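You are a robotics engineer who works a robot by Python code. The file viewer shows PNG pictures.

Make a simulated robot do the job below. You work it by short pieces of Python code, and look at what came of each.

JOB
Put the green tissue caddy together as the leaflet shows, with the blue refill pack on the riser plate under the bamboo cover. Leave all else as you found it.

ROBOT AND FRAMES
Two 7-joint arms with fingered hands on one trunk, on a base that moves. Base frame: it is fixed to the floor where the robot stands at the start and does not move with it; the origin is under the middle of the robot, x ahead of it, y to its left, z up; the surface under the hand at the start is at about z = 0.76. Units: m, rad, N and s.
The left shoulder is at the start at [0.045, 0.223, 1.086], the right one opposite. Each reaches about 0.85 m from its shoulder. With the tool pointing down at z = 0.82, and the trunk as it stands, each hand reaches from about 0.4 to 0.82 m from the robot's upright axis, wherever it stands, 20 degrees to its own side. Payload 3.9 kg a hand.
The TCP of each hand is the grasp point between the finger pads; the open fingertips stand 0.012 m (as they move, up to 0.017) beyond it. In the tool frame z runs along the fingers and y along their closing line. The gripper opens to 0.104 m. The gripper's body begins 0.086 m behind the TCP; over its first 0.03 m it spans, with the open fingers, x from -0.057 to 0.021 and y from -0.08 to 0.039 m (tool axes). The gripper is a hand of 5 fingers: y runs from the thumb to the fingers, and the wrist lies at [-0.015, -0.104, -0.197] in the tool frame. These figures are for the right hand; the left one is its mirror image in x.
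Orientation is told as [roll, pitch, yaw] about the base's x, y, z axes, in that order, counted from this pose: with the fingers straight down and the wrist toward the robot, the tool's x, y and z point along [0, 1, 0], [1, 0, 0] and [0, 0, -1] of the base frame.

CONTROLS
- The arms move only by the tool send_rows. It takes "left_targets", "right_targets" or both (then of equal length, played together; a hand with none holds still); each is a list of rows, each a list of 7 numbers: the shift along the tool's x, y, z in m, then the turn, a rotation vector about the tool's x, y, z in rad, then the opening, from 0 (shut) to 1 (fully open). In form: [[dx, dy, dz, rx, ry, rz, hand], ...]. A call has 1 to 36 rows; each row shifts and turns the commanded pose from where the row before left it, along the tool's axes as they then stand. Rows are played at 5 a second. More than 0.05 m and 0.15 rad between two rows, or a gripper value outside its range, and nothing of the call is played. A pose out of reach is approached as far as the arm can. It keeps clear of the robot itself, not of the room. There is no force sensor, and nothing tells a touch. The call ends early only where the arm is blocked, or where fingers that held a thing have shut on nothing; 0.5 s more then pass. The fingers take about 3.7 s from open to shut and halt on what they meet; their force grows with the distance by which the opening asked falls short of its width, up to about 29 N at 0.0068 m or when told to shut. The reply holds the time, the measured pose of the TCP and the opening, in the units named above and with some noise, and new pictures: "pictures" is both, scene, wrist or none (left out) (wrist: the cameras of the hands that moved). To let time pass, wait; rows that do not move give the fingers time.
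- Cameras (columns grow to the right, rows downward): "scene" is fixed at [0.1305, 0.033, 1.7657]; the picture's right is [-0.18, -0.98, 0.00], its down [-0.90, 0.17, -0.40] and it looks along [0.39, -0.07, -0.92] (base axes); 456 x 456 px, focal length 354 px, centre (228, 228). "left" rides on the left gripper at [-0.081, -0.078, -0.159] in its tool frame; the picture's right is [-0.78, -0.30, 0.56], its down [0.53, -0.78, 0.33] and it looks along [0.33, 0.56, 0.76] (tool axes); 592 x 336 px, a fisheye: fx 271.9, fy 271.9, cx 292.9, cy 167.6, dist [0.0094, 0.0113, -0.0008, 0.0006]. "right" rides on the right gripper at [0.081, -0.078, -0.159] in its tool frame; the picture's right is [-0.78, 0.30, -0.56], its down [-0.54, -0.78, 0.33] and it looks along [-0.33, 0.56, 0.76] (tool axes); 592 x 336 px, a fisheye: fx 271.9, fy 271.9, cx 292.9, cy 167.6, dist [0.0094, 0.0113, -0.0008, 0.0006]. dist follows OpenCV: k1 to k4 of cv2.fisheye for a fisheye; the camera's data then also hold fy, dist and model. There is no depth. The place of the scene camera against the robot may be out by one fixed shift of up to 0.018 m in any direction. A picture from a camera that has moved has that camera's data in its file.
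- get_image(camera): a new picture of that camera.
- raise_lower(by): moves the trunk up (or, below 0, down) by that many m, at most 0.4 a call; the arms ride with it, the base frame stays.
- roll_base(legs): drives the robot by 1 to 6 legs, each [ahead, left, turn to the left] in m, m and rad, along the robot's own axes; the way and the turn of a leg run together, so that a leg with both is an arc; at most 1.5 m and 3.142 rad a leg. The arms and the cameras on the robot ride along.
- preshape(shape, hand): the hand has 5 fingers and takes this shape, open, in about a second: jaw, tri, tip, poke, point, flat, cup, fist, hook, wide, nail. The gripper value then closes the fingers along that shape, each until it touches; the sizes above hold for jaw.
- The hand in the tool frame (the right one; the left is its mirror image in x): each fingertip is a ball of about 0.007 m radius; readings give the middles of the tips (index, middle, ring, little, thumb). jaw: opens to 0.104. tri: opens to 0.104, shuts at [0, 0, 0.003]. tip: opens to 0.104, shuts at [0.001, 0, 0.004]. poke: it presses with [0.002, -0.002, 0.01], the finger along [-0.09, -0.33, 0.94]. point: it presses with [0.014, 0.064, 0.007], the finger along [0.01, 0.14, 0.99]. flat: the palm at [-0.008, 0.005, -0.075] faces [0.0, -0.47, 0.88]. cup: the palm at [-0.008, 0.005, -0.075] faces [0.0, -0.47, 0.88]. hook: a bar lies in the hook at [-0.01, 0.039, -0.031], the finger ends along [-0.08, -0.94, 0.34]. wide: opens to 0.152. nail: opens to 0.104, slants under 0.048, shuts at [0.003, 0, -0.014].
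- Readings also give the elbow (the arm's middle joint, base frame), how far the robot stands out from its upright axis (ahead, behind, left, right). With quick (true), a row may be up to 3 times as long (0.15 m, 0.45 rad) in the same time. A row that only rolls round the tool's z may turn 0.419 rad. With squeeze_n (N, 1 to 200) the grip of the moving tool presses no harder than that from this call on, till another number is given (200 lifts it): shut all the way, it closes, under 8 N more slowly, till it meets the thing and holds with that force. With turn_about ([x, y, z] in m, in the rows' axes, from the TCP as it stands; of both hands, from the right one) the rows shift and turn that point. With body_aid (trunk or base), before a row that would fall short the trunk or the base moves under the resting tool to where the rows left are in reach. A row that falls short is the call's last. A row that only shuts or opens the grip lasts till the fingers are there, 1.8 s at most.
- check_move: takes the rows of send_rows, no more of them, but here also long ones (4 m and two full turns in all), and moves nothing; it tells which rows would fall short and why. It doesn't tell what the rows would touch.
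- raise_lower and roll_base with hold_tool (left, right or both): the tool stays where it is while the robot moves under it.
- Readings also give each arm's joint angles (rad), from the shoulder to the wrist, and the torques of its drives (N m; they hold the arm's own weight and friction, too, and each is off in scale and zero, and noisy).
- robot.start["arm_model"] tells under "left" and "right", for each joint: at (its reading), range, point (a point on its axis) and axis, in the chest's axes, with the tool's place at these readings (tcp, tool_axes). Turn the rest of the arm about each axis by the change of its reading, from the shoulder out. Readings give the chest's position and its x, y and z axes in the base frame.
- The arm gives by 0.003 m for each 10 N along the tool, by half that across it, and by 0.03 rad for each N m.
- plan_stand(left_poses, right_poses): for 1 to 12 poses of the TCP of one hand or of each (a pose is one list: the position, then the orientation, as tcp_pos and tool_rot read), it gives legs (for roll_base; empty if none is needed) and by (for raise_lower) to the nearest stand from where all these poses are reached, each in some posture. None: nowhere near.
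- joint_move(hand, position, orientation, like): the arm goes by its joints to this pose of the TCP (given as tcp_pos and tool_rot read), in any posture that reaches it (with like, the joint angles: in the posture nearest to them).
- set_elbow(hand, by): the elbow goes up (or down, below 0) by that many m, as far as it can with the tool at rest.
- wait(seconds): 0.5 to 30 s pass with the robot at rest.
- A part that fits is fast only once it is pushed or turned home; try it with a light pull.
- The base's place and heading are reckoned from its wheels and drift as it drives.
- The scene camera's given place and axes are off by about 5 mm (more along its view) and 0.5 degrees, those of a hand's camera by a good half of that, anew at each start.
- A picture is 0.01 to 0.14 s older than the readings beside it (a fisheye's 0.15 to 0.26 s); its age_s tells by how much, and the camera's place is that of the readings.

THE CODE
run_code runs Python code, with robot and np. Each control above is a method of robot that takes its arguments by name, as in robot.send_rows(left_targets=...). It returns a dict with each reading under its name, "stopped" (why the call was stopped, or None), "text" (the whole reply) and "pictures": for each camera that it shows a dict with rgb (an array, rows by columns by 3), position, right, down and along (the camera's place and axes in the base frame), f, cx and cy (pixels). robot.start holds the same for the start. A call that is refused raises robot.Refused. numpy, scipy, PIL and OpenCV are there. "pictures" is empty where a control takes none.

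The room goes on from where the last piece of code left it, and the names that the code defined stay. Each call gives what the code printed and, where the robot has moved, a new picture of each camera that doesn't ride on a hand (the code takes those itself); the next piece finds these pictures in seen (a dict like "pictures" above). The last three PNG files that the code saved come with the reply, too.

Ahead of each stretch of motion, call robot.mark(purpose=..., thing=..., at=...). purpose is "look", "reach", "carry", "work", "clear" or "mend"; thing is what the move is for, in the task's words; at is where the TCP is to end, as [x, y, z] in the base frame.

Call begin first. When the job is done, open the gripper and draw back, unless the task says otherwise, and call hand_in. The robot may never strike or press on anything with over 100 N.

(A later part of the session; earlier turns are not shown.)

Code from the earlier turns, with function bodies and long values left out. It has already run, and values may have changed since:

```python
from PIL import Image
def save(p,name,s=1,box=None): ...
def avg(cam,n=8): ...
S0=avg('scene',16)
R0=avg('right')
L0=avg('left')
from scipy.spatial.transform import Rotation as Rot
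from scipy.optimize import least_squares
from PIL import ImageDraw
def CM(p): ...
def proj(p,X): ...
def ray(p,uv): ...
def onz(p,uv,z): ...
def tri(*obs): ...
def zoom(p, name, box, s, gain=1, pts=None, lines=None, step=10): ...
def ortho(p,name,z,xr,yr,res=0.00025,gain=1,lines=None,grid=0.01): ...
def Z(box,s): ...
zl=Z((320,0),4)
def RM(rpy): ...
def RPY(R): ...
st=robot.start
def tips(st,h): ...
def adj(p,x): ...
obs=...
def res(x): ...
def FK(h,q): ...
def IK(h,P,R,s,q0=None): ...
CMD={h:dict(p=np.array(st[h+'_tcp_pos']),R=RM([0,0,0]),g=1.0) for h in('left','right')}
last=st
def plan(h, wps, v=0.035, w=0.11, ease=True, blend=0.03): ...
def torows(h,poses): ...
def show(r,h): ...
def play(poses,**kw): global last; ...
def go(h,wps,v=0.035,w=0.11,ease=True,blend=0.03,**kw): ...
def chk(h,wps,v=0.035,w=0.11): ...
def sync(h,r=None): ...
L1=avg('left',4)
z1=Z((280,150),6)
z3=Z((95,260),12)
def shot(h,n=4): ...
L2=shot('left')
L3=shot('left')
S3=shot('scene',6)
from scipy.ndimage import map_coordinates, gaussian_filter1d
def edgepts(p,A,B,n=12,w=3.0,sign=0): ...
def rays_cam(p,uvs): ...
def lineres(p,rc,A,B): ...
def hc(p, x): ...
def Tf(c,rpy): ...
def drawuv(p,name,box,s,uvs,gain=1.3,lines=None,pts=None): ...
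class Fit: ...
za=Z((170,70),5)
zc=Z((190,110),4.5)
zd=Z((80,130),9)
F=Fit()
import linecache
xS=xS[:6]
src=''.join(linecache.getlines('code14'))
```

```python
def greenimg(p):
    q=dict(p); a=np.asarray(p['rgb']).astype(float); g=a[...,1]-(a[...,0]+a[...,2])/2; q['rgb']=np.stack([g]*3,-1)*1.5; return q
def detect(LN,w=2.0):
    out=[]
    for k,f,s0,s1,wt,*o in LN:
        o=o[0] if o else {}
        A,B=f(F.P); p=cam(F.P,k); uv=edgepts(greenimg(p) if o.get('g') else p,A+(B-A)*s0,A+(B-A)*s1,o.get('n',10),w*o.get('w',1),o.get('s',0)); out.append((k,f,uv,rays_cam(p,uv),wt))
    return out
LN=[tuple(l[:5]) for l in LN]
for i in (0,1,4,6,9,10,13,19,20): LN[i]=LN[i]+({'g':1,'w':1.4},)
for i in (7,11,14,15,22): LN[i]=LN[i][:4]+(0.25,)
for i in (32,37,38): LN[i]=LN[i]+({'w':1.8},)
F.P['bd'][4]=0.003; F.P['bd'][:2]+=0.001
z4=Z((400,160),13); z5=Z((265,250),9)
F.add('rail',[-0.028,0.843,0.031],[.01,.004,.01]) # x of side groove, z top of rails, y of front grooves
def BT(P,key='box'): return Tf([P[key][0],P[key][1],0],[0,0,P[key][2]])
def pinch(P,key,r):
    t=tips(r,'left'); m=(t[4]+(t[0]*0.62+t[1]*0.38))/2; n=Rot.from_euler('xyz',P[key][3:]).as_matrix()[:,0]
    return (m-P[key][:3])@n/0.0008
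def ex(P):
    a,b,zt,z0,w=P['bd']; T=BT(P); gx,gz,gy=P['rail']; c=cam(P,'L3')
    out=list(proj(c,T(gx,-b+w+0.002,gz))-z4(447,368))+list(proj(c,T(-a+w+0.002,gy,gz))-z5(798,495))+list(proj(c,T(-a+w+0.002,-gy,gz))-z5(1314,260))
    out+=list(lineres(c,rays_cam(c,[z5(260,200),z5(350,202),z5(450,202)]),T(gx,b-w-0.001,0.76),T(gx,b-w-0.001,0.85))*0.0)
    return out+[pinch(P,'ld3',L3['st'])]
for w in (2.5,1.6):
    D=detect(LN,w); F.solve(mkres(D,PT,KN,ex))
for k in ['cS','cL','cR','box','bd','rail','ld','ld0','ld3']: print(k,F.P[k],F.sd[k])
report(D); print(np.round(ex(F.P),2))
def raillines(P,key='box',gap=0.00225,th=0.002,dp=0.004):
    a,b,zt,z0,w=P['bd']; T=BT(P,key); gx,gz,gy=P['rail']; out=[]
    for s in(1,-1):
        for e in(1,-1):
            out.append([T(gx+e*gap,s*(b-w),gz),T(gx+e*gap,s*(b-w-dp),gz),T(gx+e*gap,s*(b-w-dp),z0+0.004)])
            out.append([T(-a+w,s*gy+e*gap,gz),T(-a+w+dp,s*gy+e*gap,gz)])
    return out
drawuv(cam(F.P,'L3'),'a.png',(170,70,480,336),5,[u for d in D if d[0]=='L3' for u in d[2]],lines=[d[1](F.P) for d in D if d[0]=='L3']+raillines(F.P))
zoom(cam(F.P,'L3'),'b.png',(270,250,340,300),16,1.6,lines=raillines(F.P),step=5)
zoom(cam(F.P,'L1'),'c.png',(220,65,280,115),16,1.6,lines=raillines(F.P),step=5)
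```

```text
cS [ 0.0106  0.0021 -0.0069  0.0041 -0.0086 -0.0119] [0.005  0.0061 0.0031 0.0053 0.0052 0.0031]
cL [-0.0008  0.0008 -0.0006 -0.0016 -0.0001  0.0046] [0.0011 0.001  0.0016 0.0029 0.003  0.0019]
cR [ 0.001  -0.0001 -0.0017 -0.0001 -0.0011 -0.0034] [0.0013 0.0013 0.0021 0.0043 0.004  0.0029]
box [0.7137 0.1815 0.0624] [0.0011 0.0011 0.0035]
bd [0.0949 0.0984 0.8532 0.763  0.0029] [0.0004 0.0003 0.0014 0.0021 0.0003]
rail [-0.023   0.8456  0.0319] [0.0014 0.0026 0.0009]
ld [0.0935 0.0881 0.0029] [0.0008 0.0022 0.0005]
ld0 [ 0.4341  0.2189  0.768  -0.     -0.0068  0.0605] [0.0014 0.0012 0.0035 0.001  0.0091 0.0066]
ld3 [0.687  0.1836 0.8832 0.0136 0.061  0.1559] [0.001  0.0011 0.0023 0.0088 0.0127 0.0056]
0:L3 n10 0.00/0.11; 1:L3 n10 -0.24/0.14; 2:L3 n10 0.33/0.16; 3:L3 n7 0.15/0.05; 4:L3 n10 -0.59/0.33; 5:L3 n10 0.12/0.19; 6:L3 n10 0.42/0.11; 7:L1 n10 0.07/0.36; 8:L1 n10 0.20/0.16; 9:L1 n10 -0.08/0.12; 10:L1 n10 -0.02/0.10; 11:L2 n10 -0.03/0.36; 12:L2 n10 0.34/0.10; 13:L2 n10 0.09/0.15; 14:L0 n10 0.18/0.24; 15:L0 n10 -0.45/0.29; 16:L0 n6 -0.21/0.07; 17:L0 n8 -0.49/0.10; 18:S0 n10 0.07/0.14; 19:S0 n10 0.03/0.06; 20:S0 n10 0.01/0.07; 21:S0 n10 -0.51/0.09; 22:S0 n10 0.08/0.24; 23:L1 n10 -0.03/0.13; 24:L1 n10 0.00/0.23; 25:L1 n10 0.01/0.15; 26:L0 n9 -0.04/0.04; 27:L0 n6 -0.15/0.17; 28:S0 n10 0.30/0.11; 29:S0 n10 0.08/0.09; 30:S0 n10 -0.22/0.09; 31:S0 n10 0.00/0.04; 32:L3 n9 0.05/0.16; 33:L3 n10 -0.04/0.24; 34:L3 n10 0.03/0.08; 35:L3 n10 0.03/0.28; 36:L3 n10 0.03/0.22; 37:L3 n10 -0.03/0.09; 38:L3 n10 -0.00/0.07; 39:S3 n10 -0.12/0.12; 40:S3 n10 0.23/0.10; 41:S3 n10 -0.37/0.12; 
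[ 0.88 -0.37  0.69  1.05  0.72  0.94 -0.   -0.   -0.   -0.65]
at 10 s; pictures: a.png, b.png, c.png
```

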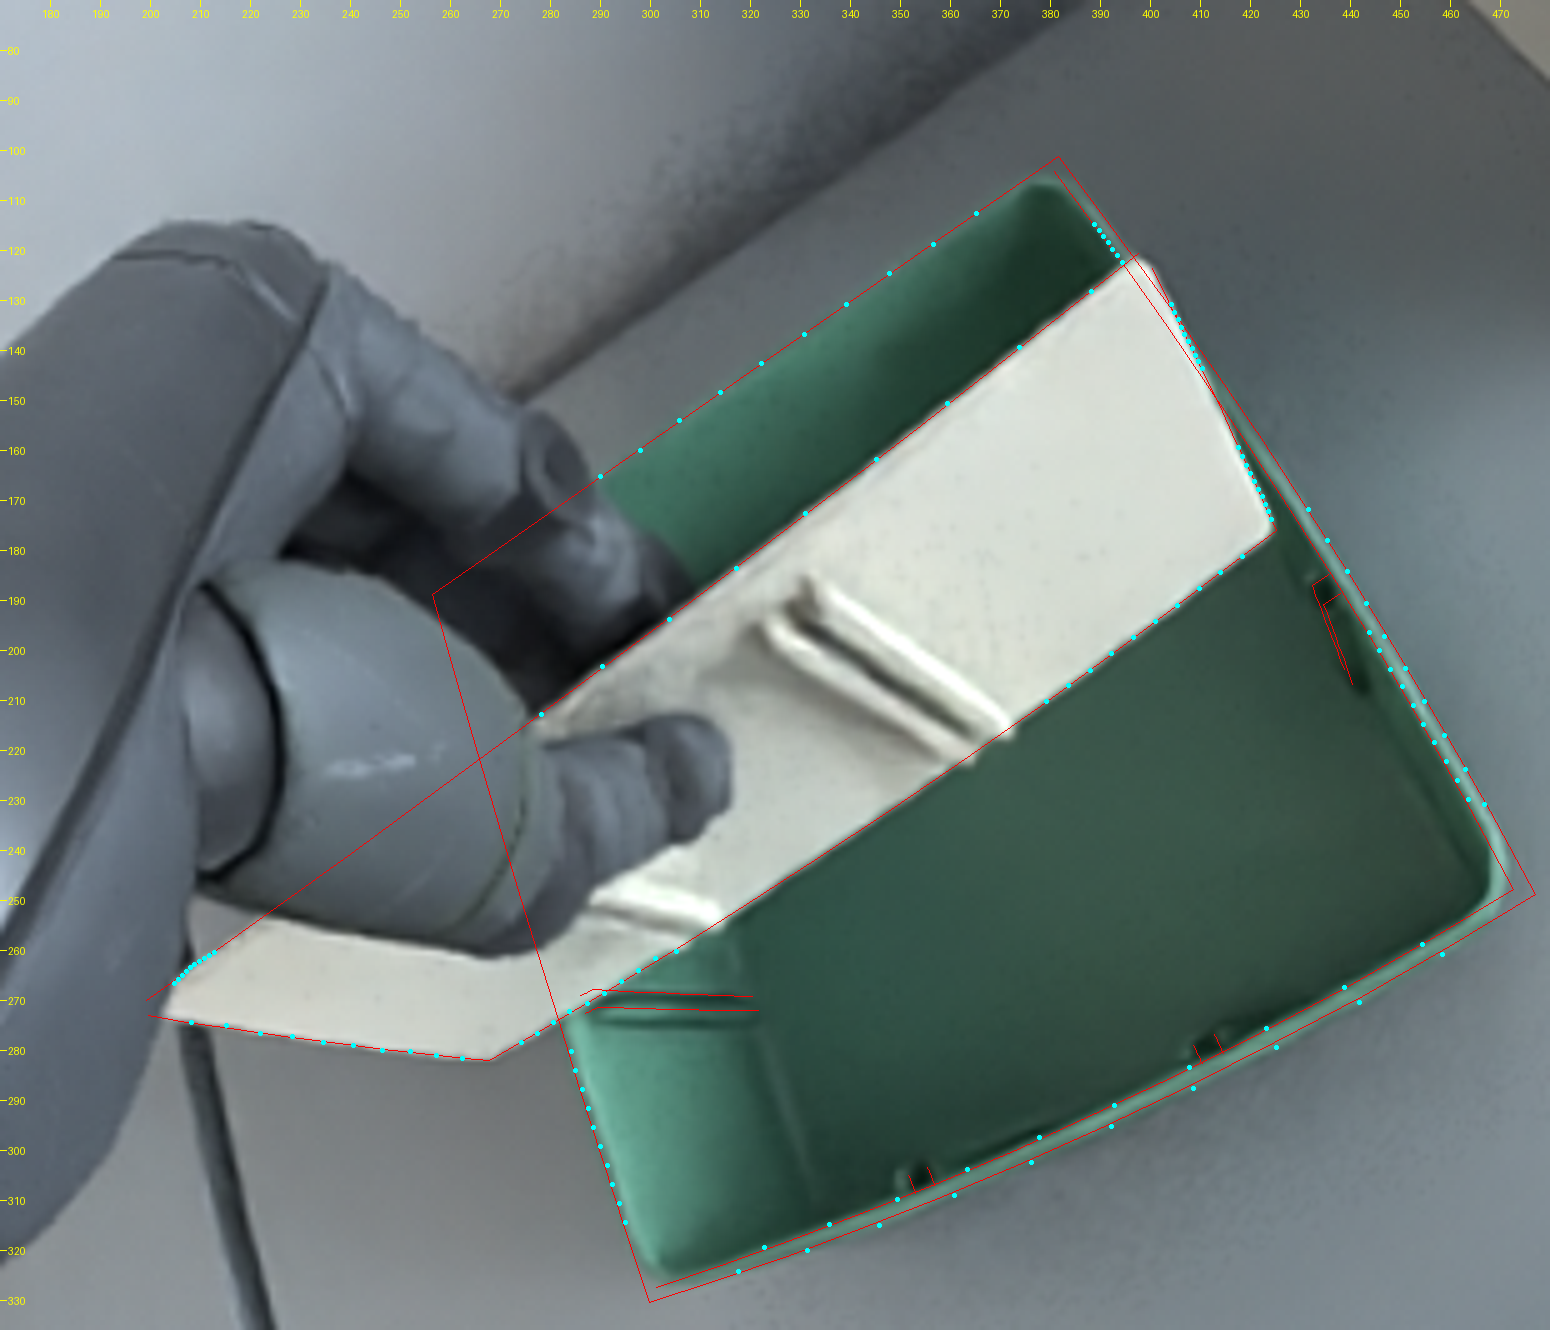

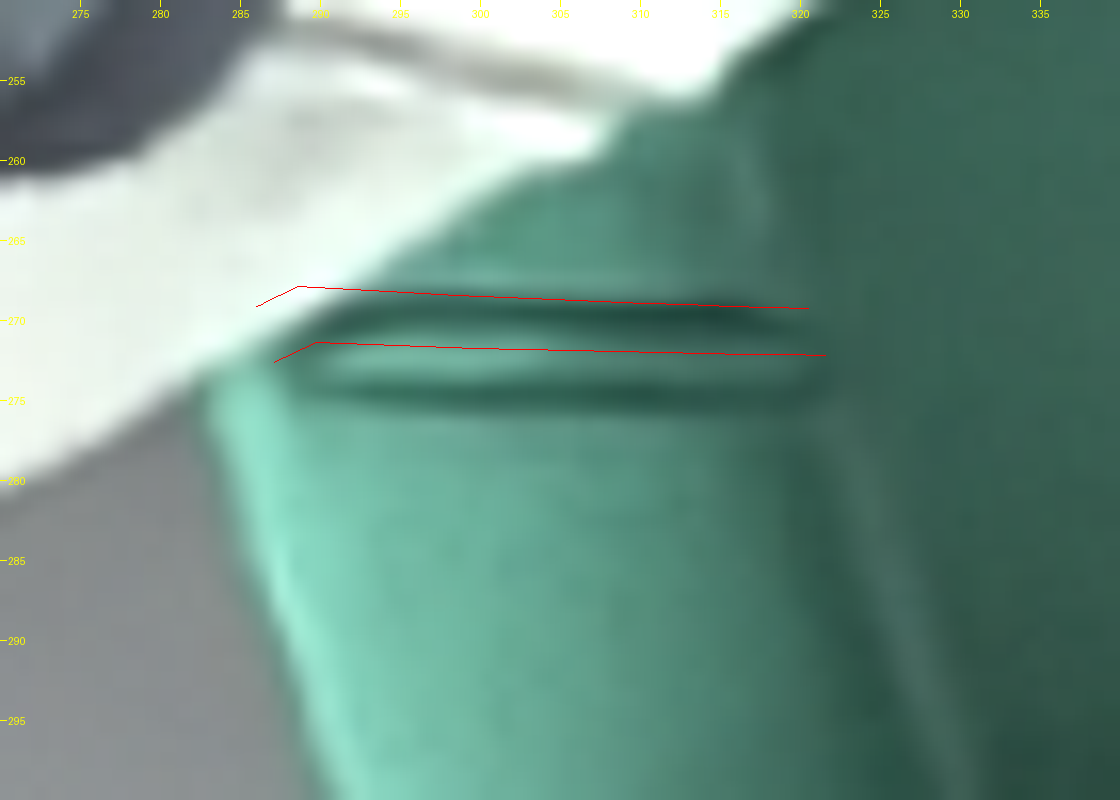

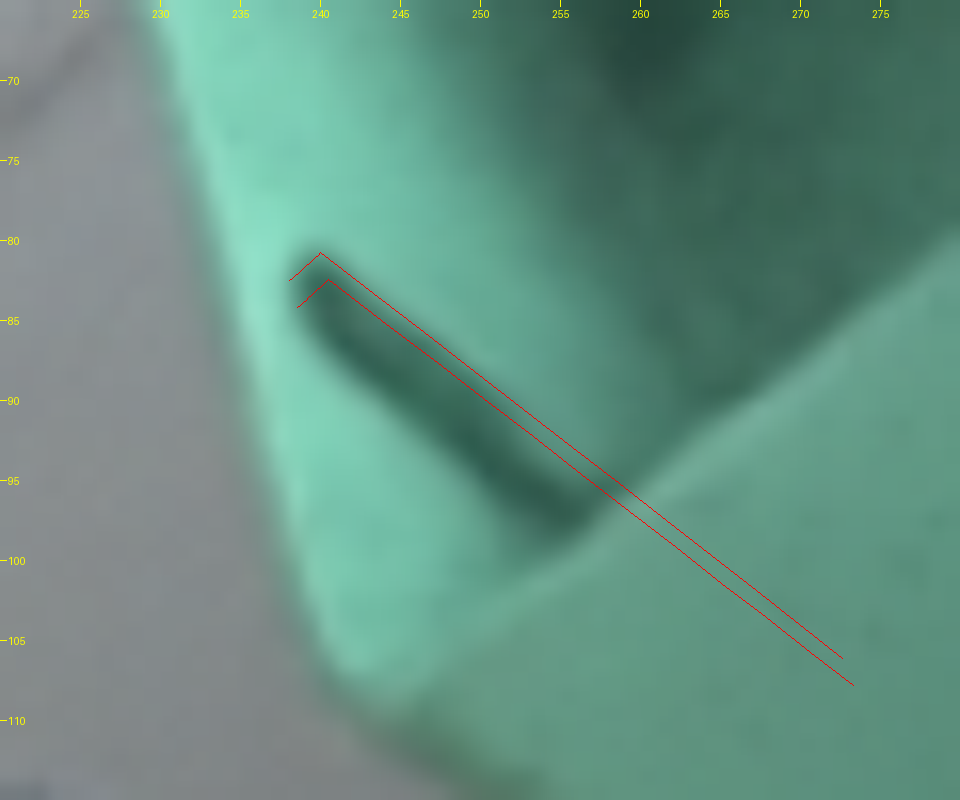

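```python
def H4(p,R):
    M=np.eye(4); M[:3,:3]=R; M[:3,3]=p; return M
def P6(v): return H4(v[:3],Rot.from_euler('xyz',v[3:]).as_matrix())
def V6(M): return np.r_[M[:3,3],Rot.from_matrix(M[:3,:3]).as_euler('xyz')]
def HT(r,h): return H4(r[h+'_tcp_pos'],RM(r[h+'_tool_rot']))
def CT(p): return H4(p['position'],Rot.from_matrix(CM(p).T).as_matrix())
GR=np.linalg.inv(HT(L3['st'],'left'))@P6(F.P['ld3'])
def handfor(v,G): 
    M=P6(np.array(v,float))@np.linalg.inv(G); return M[:3,3],M[:3,:3]
T=BT(F.P); tp,tR=handfor(np.r_[T(-0.0234,0,0.857),0,0,F.P['box'][2]],GR); print(tp,RPY(tR))
robot.mark(purpose='carry',thing='long divider',at=list(tp))
r=go('left',[(tp,tR,None)],v=0.012,w=0.04)
def addshot(k,h):
    IM[k]=shot(h,4 if h!='scene' else 6)
    if h!='scene': F.add('n'+k,np.zeros(6),[.0004]*3+[.001]*3)
    return IM[k]
addshot('L4','left'); addshot('S4','scene')
F.add('ld4',V6(HT(r,'left')@GR),[.01,.01,.01,.05,.1,.1]); print(F.P['ld4'])
def pllines(key,dk): return [plline(key,dk,s,f)(F.P) for s,f in (('T',1),('B',-1),('L',-1),('R',-1))]
def boxlines(key='box'): return [boxline(s,'t',i,key)(F.P) for s in 'FBLR' for i in (0,1)]
zoom(cam(F.P,'L4'),'a.png',(170,70,480,336),5,1.3,lines=pllines('ld4','ld')+boxlines()+raillines(F.P))
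zoom(cam(F.P,'S4'),'b.png',(90,140,200,240),11,1.3,lines=pllines('ld4','ld')+boxlines())
```

```text
[0.6912 0.1796 0.9278] [-0.007  -0.062  -0.0278]
left t 11.3 stop None pos [0.6907, 0.18, 0.9296] rot [-0.006, -0.058, -0.026] w 0.0 | err mm [-0.5  0.4  1.8] tq [12.7, 1.89, 7.76, 2.6, -0.24, 0.85, 0.01]
[0.6896 0.1805 0.8588 0.0013 0.0039 0.0643]
at 11 s; pictures: scene, a.png, b.png
```

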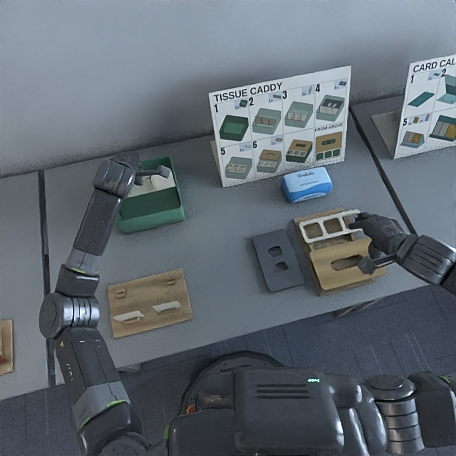

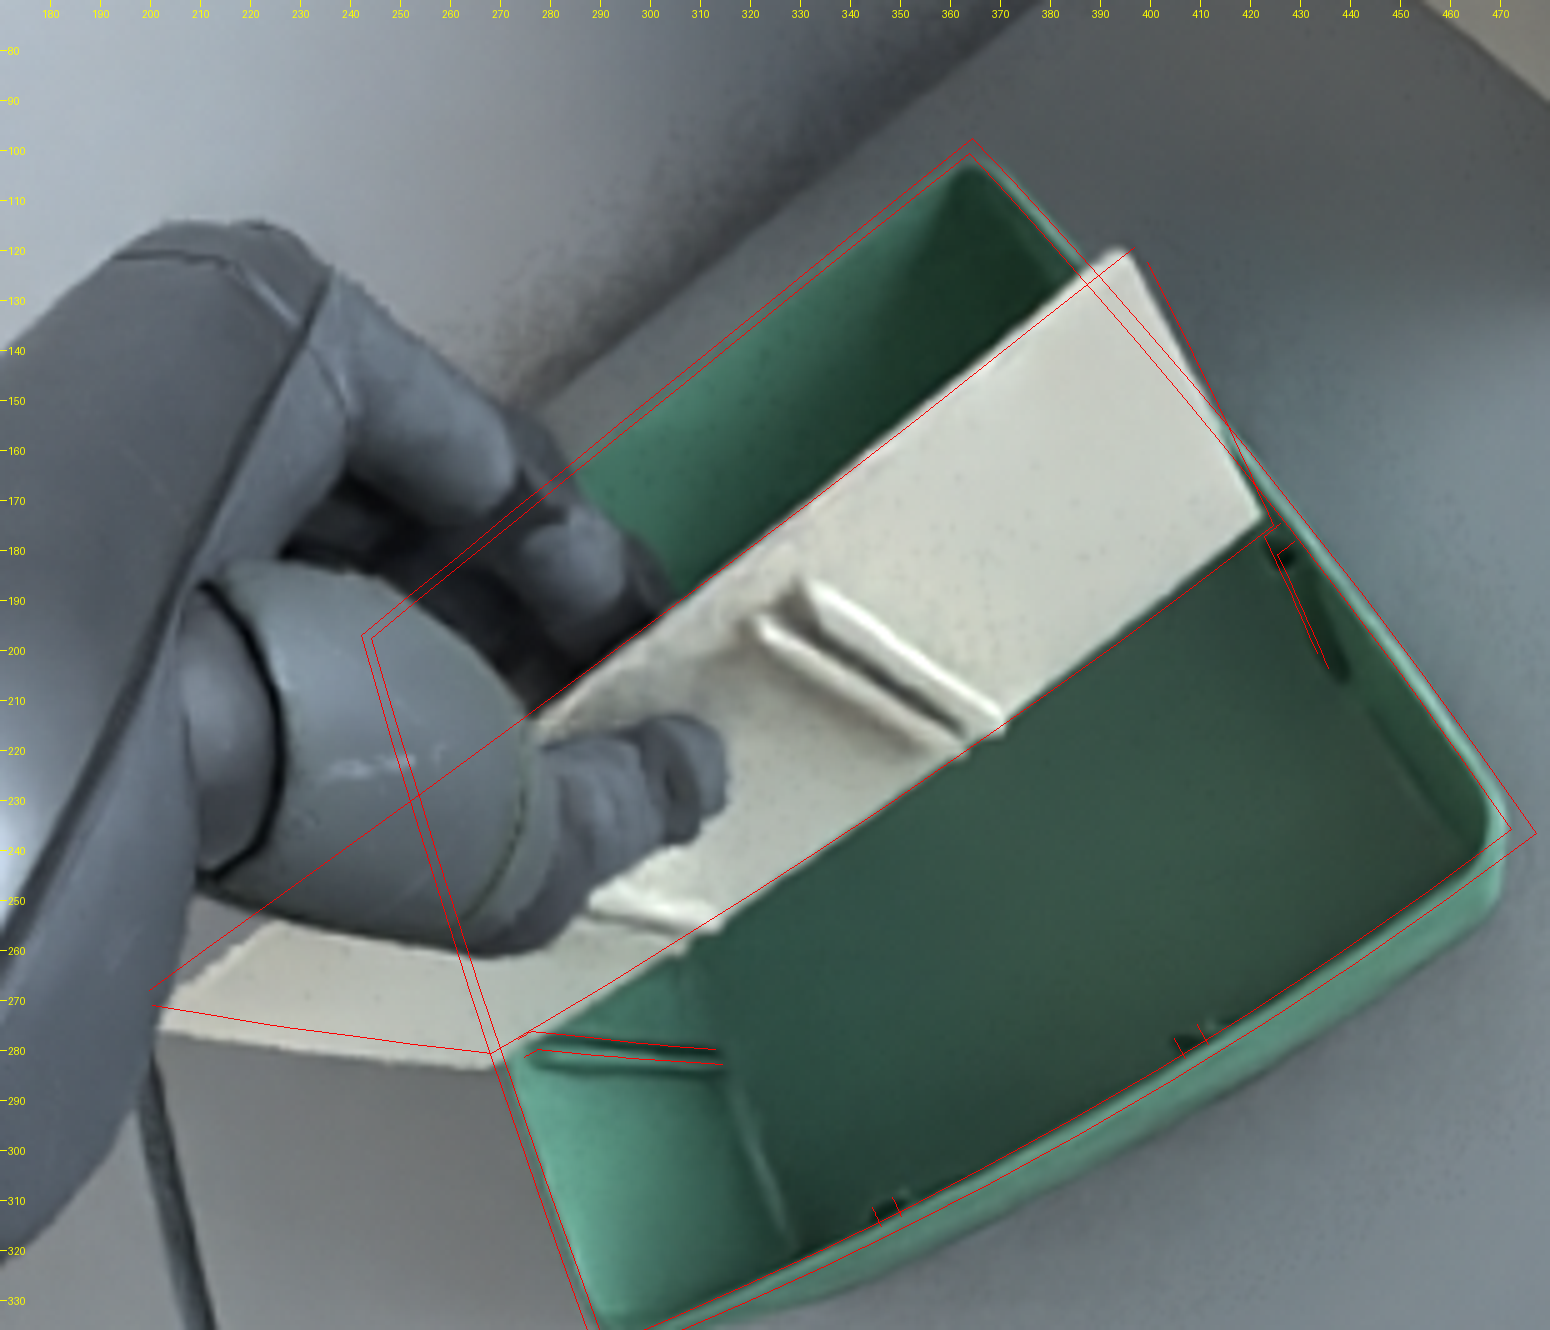

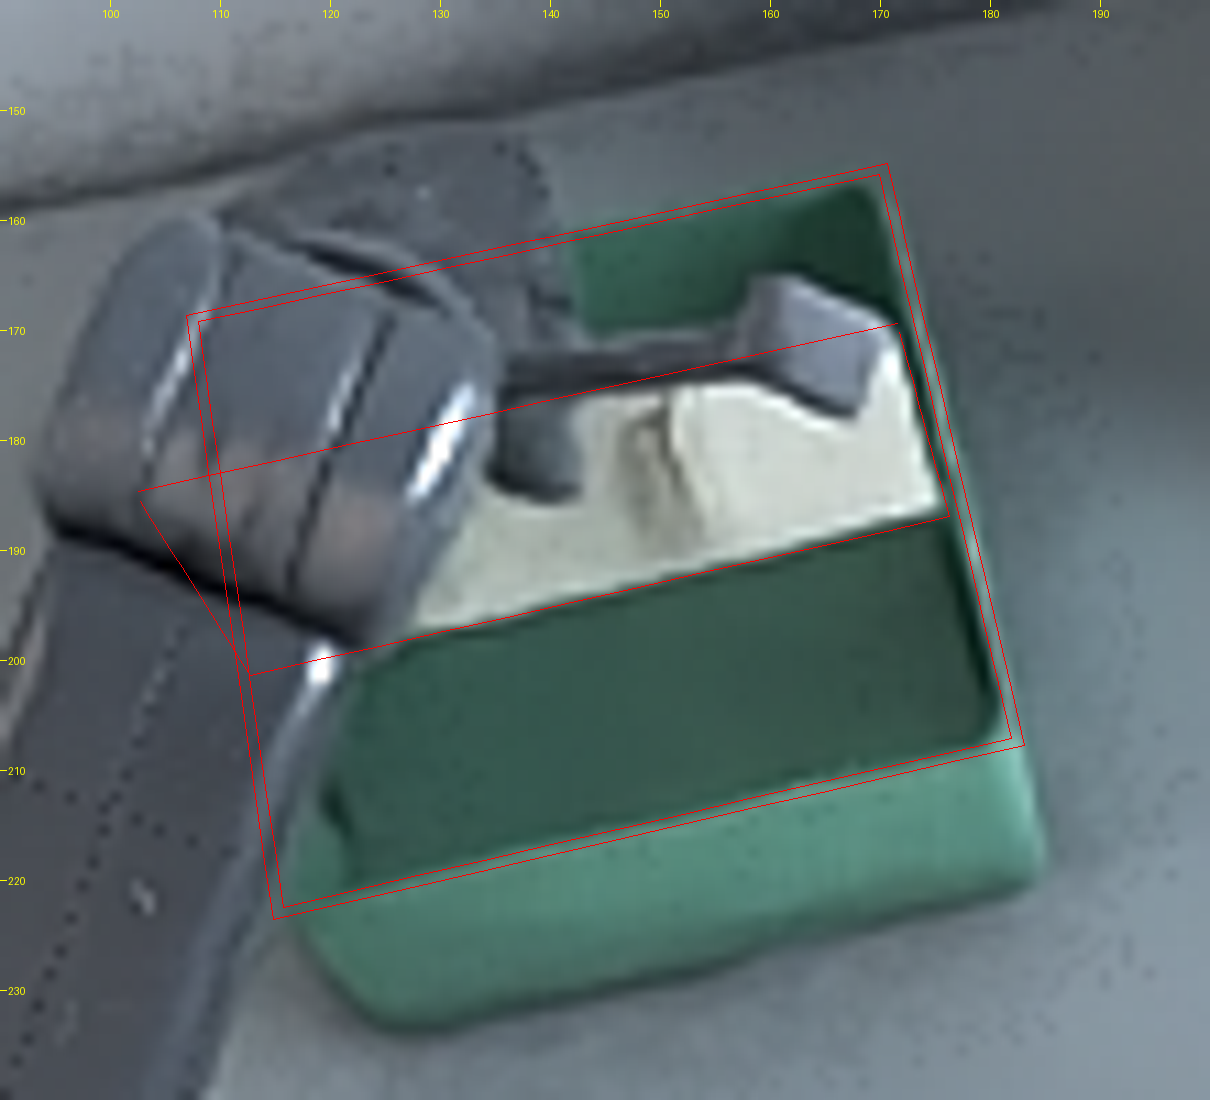

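```python
print(L3['st']['left_fingertips']); print(r['left_fingertips']); print(F.P['nL3'])
for k in ('L0','L1','L2','L3','L4'): print(V6(np.linalg.inv(HT(IM[k]['st'],'left'))@CT(IM[k])))
G_={'g':1,'w':1.4}; W_={'w':2.2}
LN4=[('L4',boxline('B','t'),.12,.62,1,G_),('L4',boxline('R','t'),.1,.33,1,G_),('L4',boxline('R','t',1),.1,.3,1),('L4',boxline('R','t',1),.78,.9,1),('L4',boxline('F','t',1),.1,.85,1),('L4',boxline('L','t'),.1,.32,1,G_),('L4',boxline('F','b'),.1,.7,.5,G_),
('L4',plline('ld4','ld','T',1),.04,.58,1,W_),('L4',plline('ld4','ld','T',1),.9,.96,.6,W_),('L4',plline('ld4','ld','B',-1),.04,.27,1,W_),('L4',plline('ld4','ld','B',-1),.73,.92,1,W_),('L4',plline('ld4','ld','L',-1),.1,.9,1,W_),('L4',plline('ld4','ld','R',-1),.06,.9,1,W_),
('S4',plline('ld4','ld','B',-1),.04,.72,1),('S4',plline('ld4','ld','R',0),.1,.8,.6)]
z6=Z((170,70),5)
def ex4(P):
    a,b,zt,z0,w=P['bd']; T=BT(P); gx,gz,gy=P['rail']; c=cam(P,'L4')
    return ex(P)+[pinch(P,'ld4',IM['L4']['st'])]+list(proj(c,T(gx,-b+w+0.002,gz))-z6(1283,553))
for k in F.sig:
    if k[0]=='n': F.sig[k]=np.array([.0005]*3+[.002]*3)
for w in (2.5,1.6):
    D4=detect(LN4,w); F.solve(mkres(D+D4,PT,KN,ex4))
for k in ['cS','cL','box','bd','rail','ld','ld3','ld4','nL3','nL4']: print(k,F.P[k],F.sd[k])
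report(D4)
def inbox(X,key='box'):
    b=F.P[key]; return Rot.from_euler('z',-b[2]).apply(np.array(X)-[b[0],b[1],0])
print([inbox(x) for x in plline('ld4','ld','B',0)(F.P)])
zoom(cam(F.P,'L4'),'a.png',(400,155,460,215),15,1.5,lines=pllines('ld4','ld')+boxlines()+raillines(F.P))
zoom(cam(F.P,'L4'),'b.png',(250,255,325,310),15,1.5,lines=pllines('ld4','ld')+boxlines()+raillines(F.P))
```

```text
[[-0.0068, 0.0052, 0.0038], [0.0107, 0.0052, 0.0035], [0.028, 0.0034, -0.0004], [0.0433, 0.0035, -0.0116], [-0.0004, -0.0083, 0.0031]]
[[-0.0048, 0.006, 0.0044], [0.0107, 0.0052, 0.0035], [0.028, 0.0034, -0.0004], [0.0419, 0.0021, -0.0132], [0.0, -0.0069, 0.0033]]
[-0.0005  0.0001  0.0001 -0.0002 -0.001   0.0003]
[-0.0802 -0.079  -0.1588  0.4102 -0.5924 -2.777 ]
[-0.08   -0.0778 -0.1599  0.4125 -0.5907 -2.7795]
[-0.0802 -0.0796 -0.1605  0.4146 -0.5885 -2.7784]
[-0.0816 -0.0776 -0.1586  0.4109 -0.5887 -2.7748]
[-0.0814 -0.0796 -0.1594  0.4141 -0.592  -2.7786]
cS [ 0.0114  0.0034 -0.007   0.0031 -0.0078 -0.0124] [0.0049 0.006  0.0031 0.0052 0.0052 0.0031]
cL [-0.0009  0.0005 -0.     -0.0025 -0.0004  0.006 ] [0.0011 0.001  0.0015 0.003  0.0031 0.0021]
box [0.714  0.1817 0.0598] [0.0011 0.0011 0.0034]
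bd [0.0947 0.098  0.8526 0.7623 0.0027] [0.0004 0.0003 0.0014 0.0021 0.0002]
rail [-0.0233  0.8445  0.032 ] [0.0012 0.0026 0.0009]
ld [0.0939 0.0877 0.0029] [0.0008 0.0017 0.0005]
ld3 [0.6873 0.1843 0.8823 0.014  0.0649 0.1543] [0.0009 0.0011 0.0021 0.0087 0.0104 0.0059]
ld4 [ 0.6897  0.1826  0.8595  0.0039 -0.0019  0.0938] [0.0009 0.0011 0.0021 0.009  0.0103 0.0061]
nL3 [-0.0001  0.0003  0.0004 -0.0004 -0.0013  0.0008] [0.0004 0.0004 0.0004 0.0016 0.0016 0.0018]
nL4 [-0.0004 -0.0003 -0.0003 -0.0006 -0.0015  0.0003] [0.0004 0.0004 0.0004 0.0016 0.0016 0.0018]
0:L4 n10 -0.02/0.22; 1:L4 n10 -0.36/0.11; 2:L4 n10 0.16/0.13; 3:L4 n10 0.11/0.05; 4:L4 n10 -0.11/0.27; 5:L4 n10 0.32/0.09; 6:L4 n10 0.89/0.19; 7:L4 n9 -0.06/0.21; 8:L4 n10 0.11/0.19; 9:L4 n10 0.00/0.09; 10:L4 n10 0.04/0.25; 11:L4 n10 -0.09/0.13; 12:L4 n10 0.05/0.30; 13:S4 n10 -0.03/0.18; 14:S4 n10 -0.05/0.04; 
[array([-0.0209, -0.0915,  0.8591]), array([-0.0273,  0.0963,  0.8599])]
at 11 s; pictures: a.png, b.png
```

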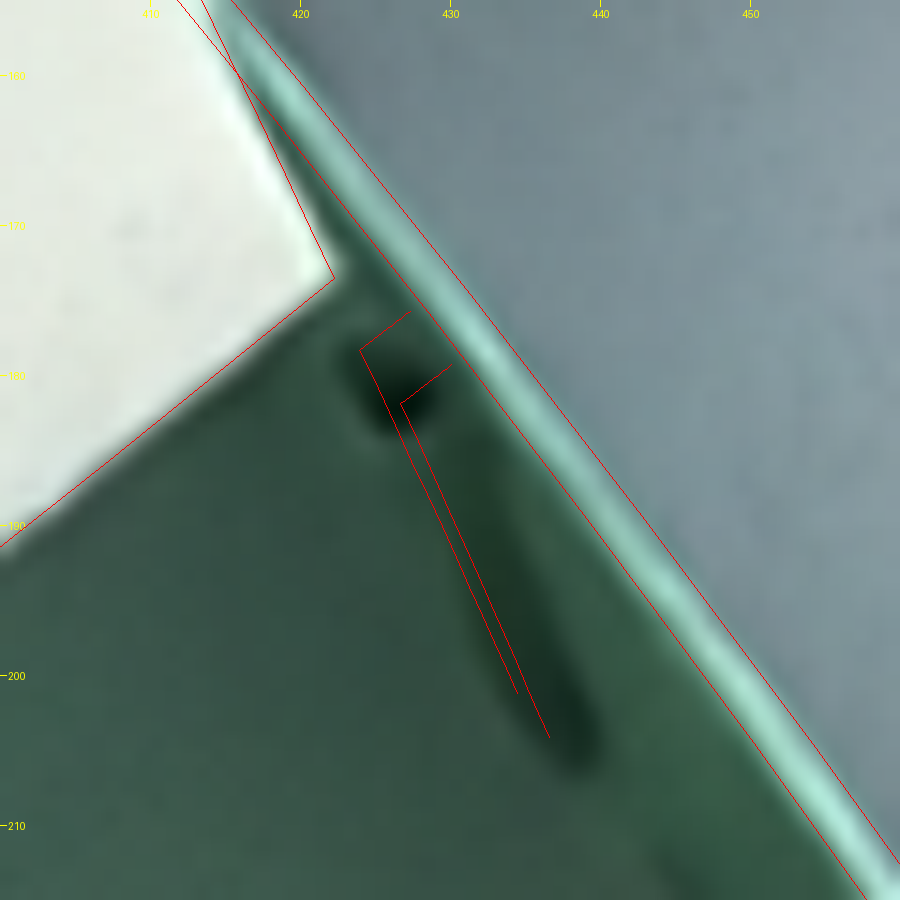

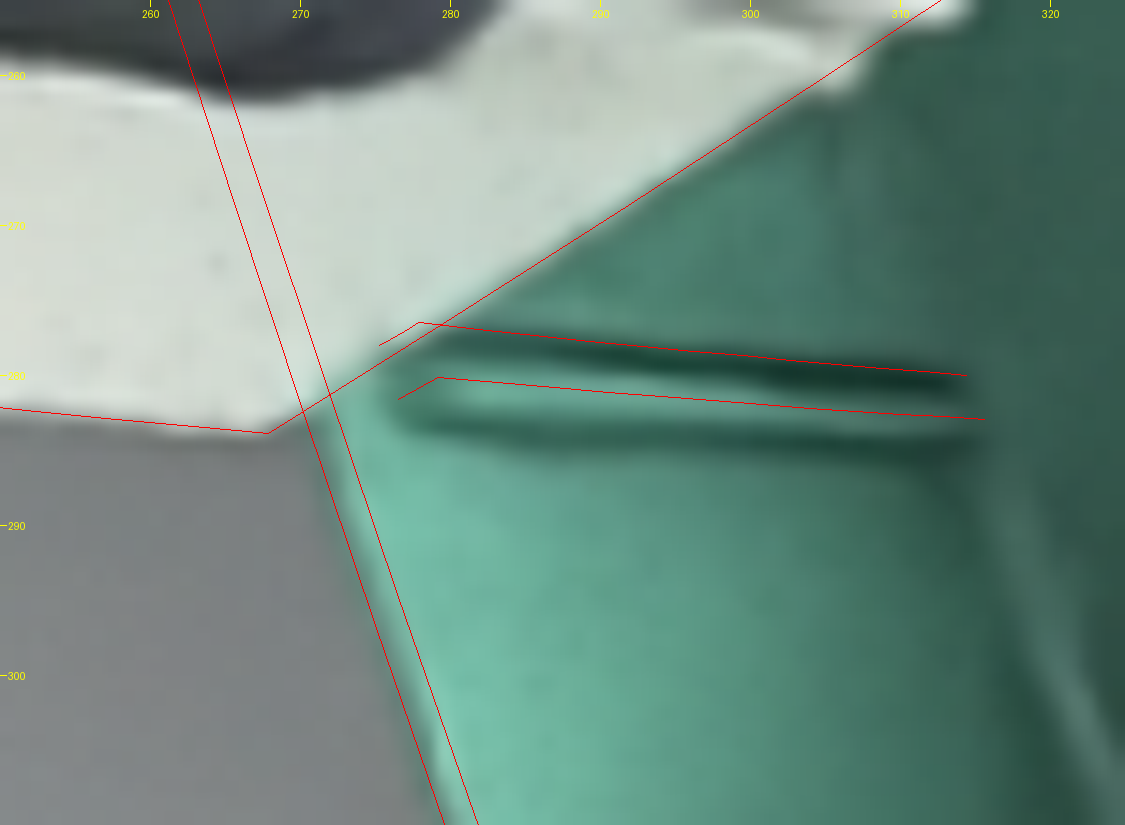

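```python
def corr(h,cur,tgt):
    M=P6(np.array(tgt,float))@np.linalg.inv(P6(cur))@H4(CMD[h]['p'],CMD[h]['R']); return M[:3,3],M[:3,:3]
T=BT(F.P); by=F.P['box'][2]
a1=corr('left',F.P['ld4'],np.r_[T(-0.0235,0,0.8565),0,0,by-0.004]); a2=corr('left',F.P['ld4'],np.r_[T(-0.0235,0,0.850),0,0,by-0.006])
r=play({'left':[(*a1,0.),(*a2,0.)]})
addshot('L5','left'); addshot('S5','scene')
F.add('ld5',V6(CT(cam(F.P,'L5'))@np.linalg.inv(CT(cam(F.P,'L4')))@P6(F.P['ld4'])),[.01,.01,.01,.05,.1,.1]); print(F.P['ld5'])
def mkLN(L,S,key):
    return [(L,boxline('B','t'),.12,.6,1,G_),(L,boxline('R','t'),.1,.33,1,G_),(L,boxline('R','t',1),.1,.3,1),(L,boxline('R','t',1),.78,.9,1),(L,boxline('F','t',1),.1,.8,1),(L,boxline('L','t'),.1,.32,1,G_),
(L,plline(key,'ld','T',1),.04,.58,1,W_),(L,plline(key,'ld','T',1),.9,.96,.6,W_),(L,plline(key,'ld','B',-1),.04,.27,1,W_),(L,plline(key,'ld','B',-1),.73,.92,1,W_),(L,plline(key,'ld','L',-1),.15,.9,1,W_),(L,plline(key,'ld','R',-1),.06,.9,1,W_),
(S,plline(key,'ld','B',-1),.04,.72,1),(S,plline(key,'ld','R',0),.1,.8,.6)]
for w in (2.5,1.6):
    D5=detect(mkLN('L5','S5','ld5'),w); F.solve(mkres(D5,extra=lambda P:[pinch(P,'ld5',r)]),['ld5','nL5'])
print(F.P['ld5'],F.P['nL5']); report(D5); print([inbox(x) for x in plline('ld5','ld','B',0)(F.P)]); print(r['left_fingertips'])
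zoom(cam(F.P,'L5'),'a.png',(395,150,455,210),15,1.5,lines=pllines('ld5','ld')+boxlines()+raillines(F.P))
zoom(cam(F.P,'L5'),'b.png',(250,255,325,310),15,1.5,lines=pllines('ld5','ld')+boxlines()+raillines(F.P))
```

```text
left t 12.2 stop None pos [0.6909, 0.178, 0.9206] rot [-0.012, -0.059, -0.067] w 0.0 | err mm [-1.1  0.5  2.2] tq [13.26, 0.16, 6.99, 2.42, -0.22, 0.91, 0.03]
[ 0.6907  0.1801  0.8486 -0.004   0.0034  0.0496]
[ 0.6929  0.1797  0.8491 -0.0043 -0.0529 -0.0079] [-0.      0.0004 -0.0001 -0.0004  0.0001  0.0004]
0:L5 n9 0.02/0.18; 1:L5 n10 -0.11/0.12; 2:L5 n10 0.51/0.18; 3:L5 n10 -0.27/0.14; 4:L5 n10 0.15/0.30; 5:L5 n10 0.01/0.11; 6:L5 n9 0.07/0.21; 7:L5 n10 -0.25/0.20; 8:L5 n10 -0.01/0.12; 9:L5 n10 -0.03/0.50; 10:L5 n10 0.05/0.16; 11:L5 n10 -0.03/0.14; 12:S5 n10 0.02/0.12; 13:S5 n10 0.03/0.20; 
[array([-0.0275, -0.0944,  0.8495]), array([-0.0148,  0.093 ,  0.8487])]
[[-0.0087, 0.0038, 0.0043], [0.0107, 0.0052, 0.0035], [0.028, 0.0034, -0.0004], [0.0416, 0.004, -0.0117], [-0.0017, -0.0087, 0.0034]]
at 12 s; pictures: scene, a.png, b.png
```

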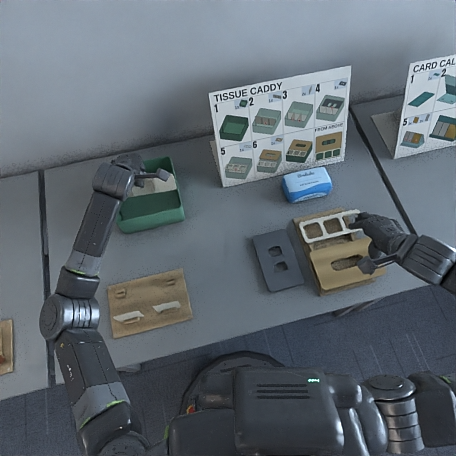

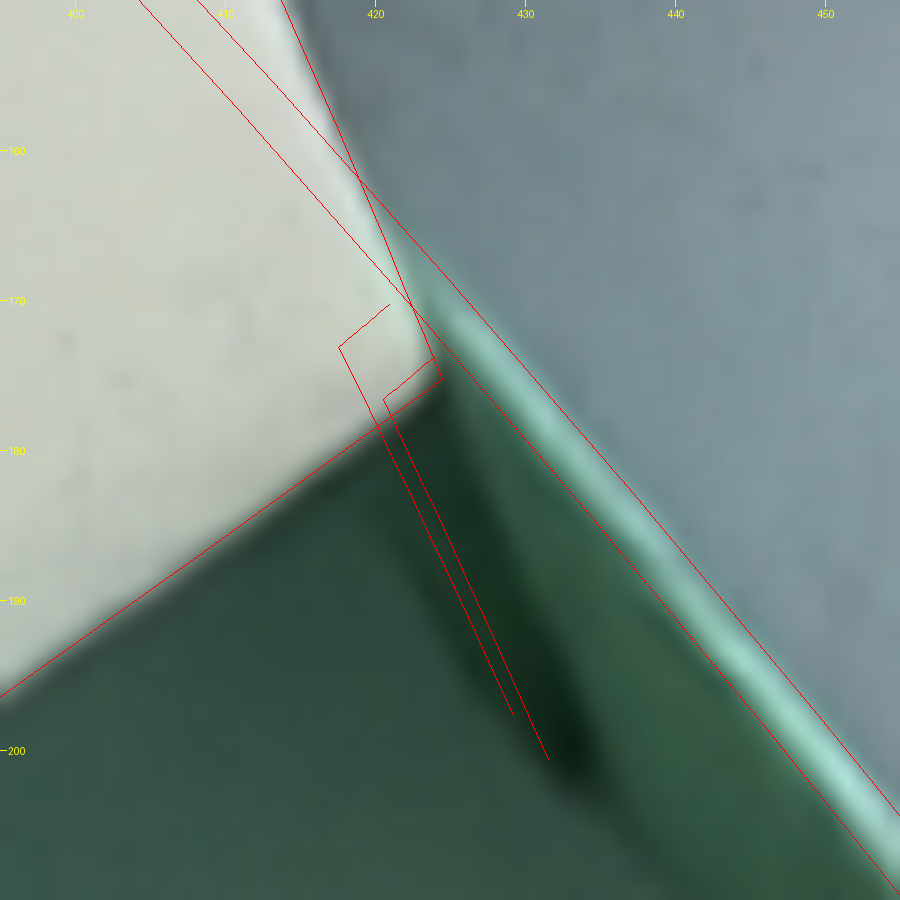

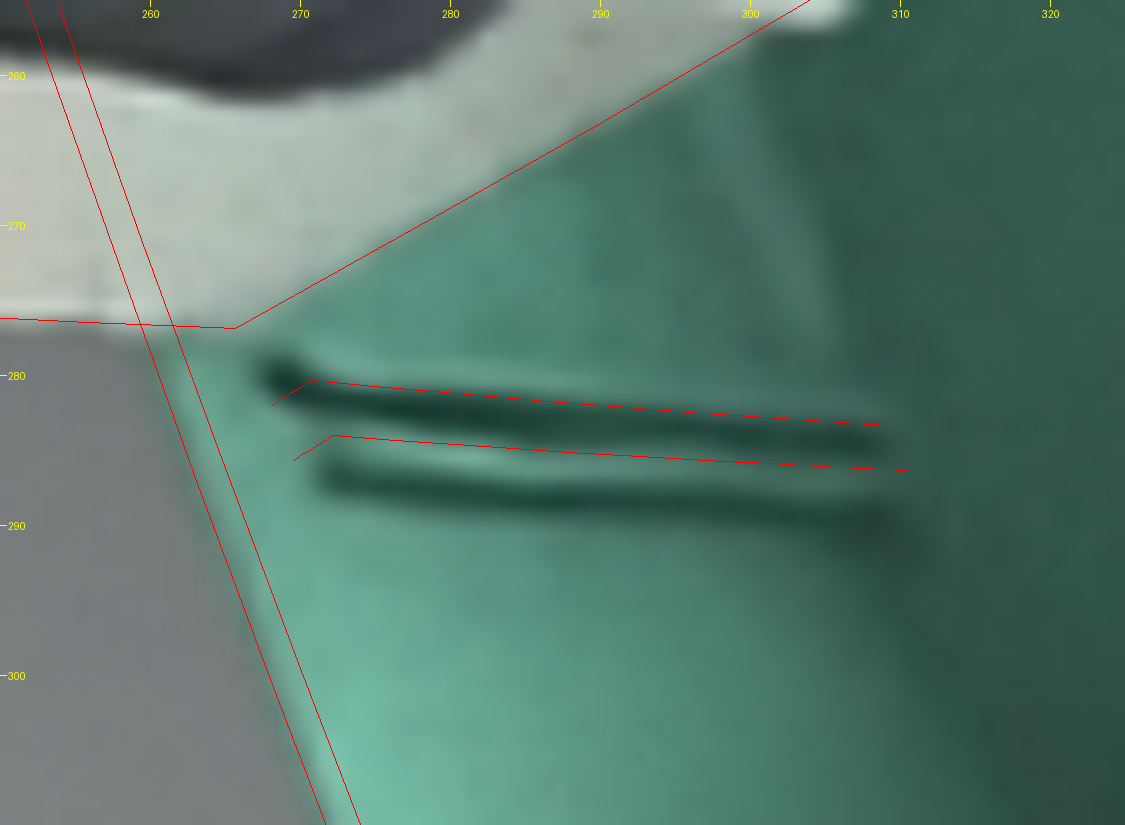

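```python
cnt=[5]
def track(verbose=True,skip=()):
    cnt[0]+=1; i=cnt[0]; L,S,key='L%d'%i,'S%d'%i,'ld%d'%i
    IM[L]=shot('left',1); F.add('n'+L,np.zeros(6),[.0005]*3+[.002]*3); IM[S]=shot('scene',2)
    F.add(key,V6(CT(cam(F.P,L))@np.linalg.inv(CT(cam(F.P,'L%d'%(i-1))))@P6(F.P['ld%d'%(i-1)])),[.01,.01,.01,.05,.1,.1])
    LNs=[l for j,l in enumerate(mkLN(L,S,key)) if j not in skip]
    for w in (4,2.5,1.6):
        Dd=detect(LNs[:6],min(w,2))+detect(LNs[6:],w); F.solve(mkres(Dd,extra=lambda P:[pinch(P,key,last)*0.7]),[key,'n'+L])
    if verbose: report(Dd)
    print(key,F.P[key],[inbox(x) for x in plline(key,'ld','B',0)(F.P)],last['left_fingertips']); return L,key
for i in range(3):
    last=robot.wait(seconds=0.5); print(last['t'],last['left_tcp_pos'],last['left_tool_rot']); L,key=track(i==2)
zoom(cam(F.P,L),'a.png',(170,70,480,336),5,1.3,lines=pllines(key,'ld'))
```

```text
12.7 [0.6909, 0.1781, 0.9205] [-0.012, -0.059, -0.067]
ld6 [ 0.6931  0.1796  0.849  -0.0102 -0.0542 -0.0139] [array([-0.0279, -0.0945,  0.85  ]), array([-0.014 ,  0.0928,  0.8481])] [[-0.0087, 0.0038, 0.0043], [0.0107, 0.0052, 0.0035], [0.028, 0.0034, -0.0004], [0.0416, 0.004, -0.0117], [-0.0017, -0.0087, 0.0034]]
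13.2 [0.6909, 0.1782, 0.9204] [-0.012, -0.059, -0.067]
ld7 [ 0.6931  0.1796  0.8489 -0.01   -0.0546 -0.0134] [array([-0.0279, -0.0945,  0.8499]), array([-0.0141,  0.0928,  0.848 ])] [[-0.0087, 0.0038, 0.0043], [0.0107, 0.0052, 0.0035], [0.028, 0.0034, -0.0004], [0.0416, 0.004, -0.0117], [-0.0017, -0.0087, 0.0034]]
13.7 [0.691, 0.178, 0.9205] [-0.012, -0.059, -0.067]
0:L8 n10 -0.08/0.26; 1:L8 n10 -0.16/0.17; 2:L8 n10 0.46/0.17; 3:L8 n10 -0.23/0.08; 4:L8 n10 0.07/0.21; 5:L8 n10 -0.06/0.11; 6:L8 n8 -0.03/0.07; 7:L8 n10 0.03/0.25; 8:L8 n10 0.08/0.17; 9:L8 n10 -0.09/0.39; 10:L8 n10 0.03/0.28; 11:L8 n10 -0.01/0.19; 12:S8 n10 0.01/0.06; 13:S8 n10 0.07/0.12; 
ld8 [ 0.6929  0.1815  0.8493 -0.0218 -0.0425  0.0256] [array([-0.0244, -0.0927,  0.8513]), array([-0.0178,  0.0949,  0.8472])] [[-0.0031, 0.0048, 0.0036], [0.0098, 0.0047, 0.0028], [0.028, 0.0034, -0.0004], [0.0421, 0.0015, -0.0124], [0.0009, -0.009, 0.0024]]
at 14 s; pictures: scene, a.png
```

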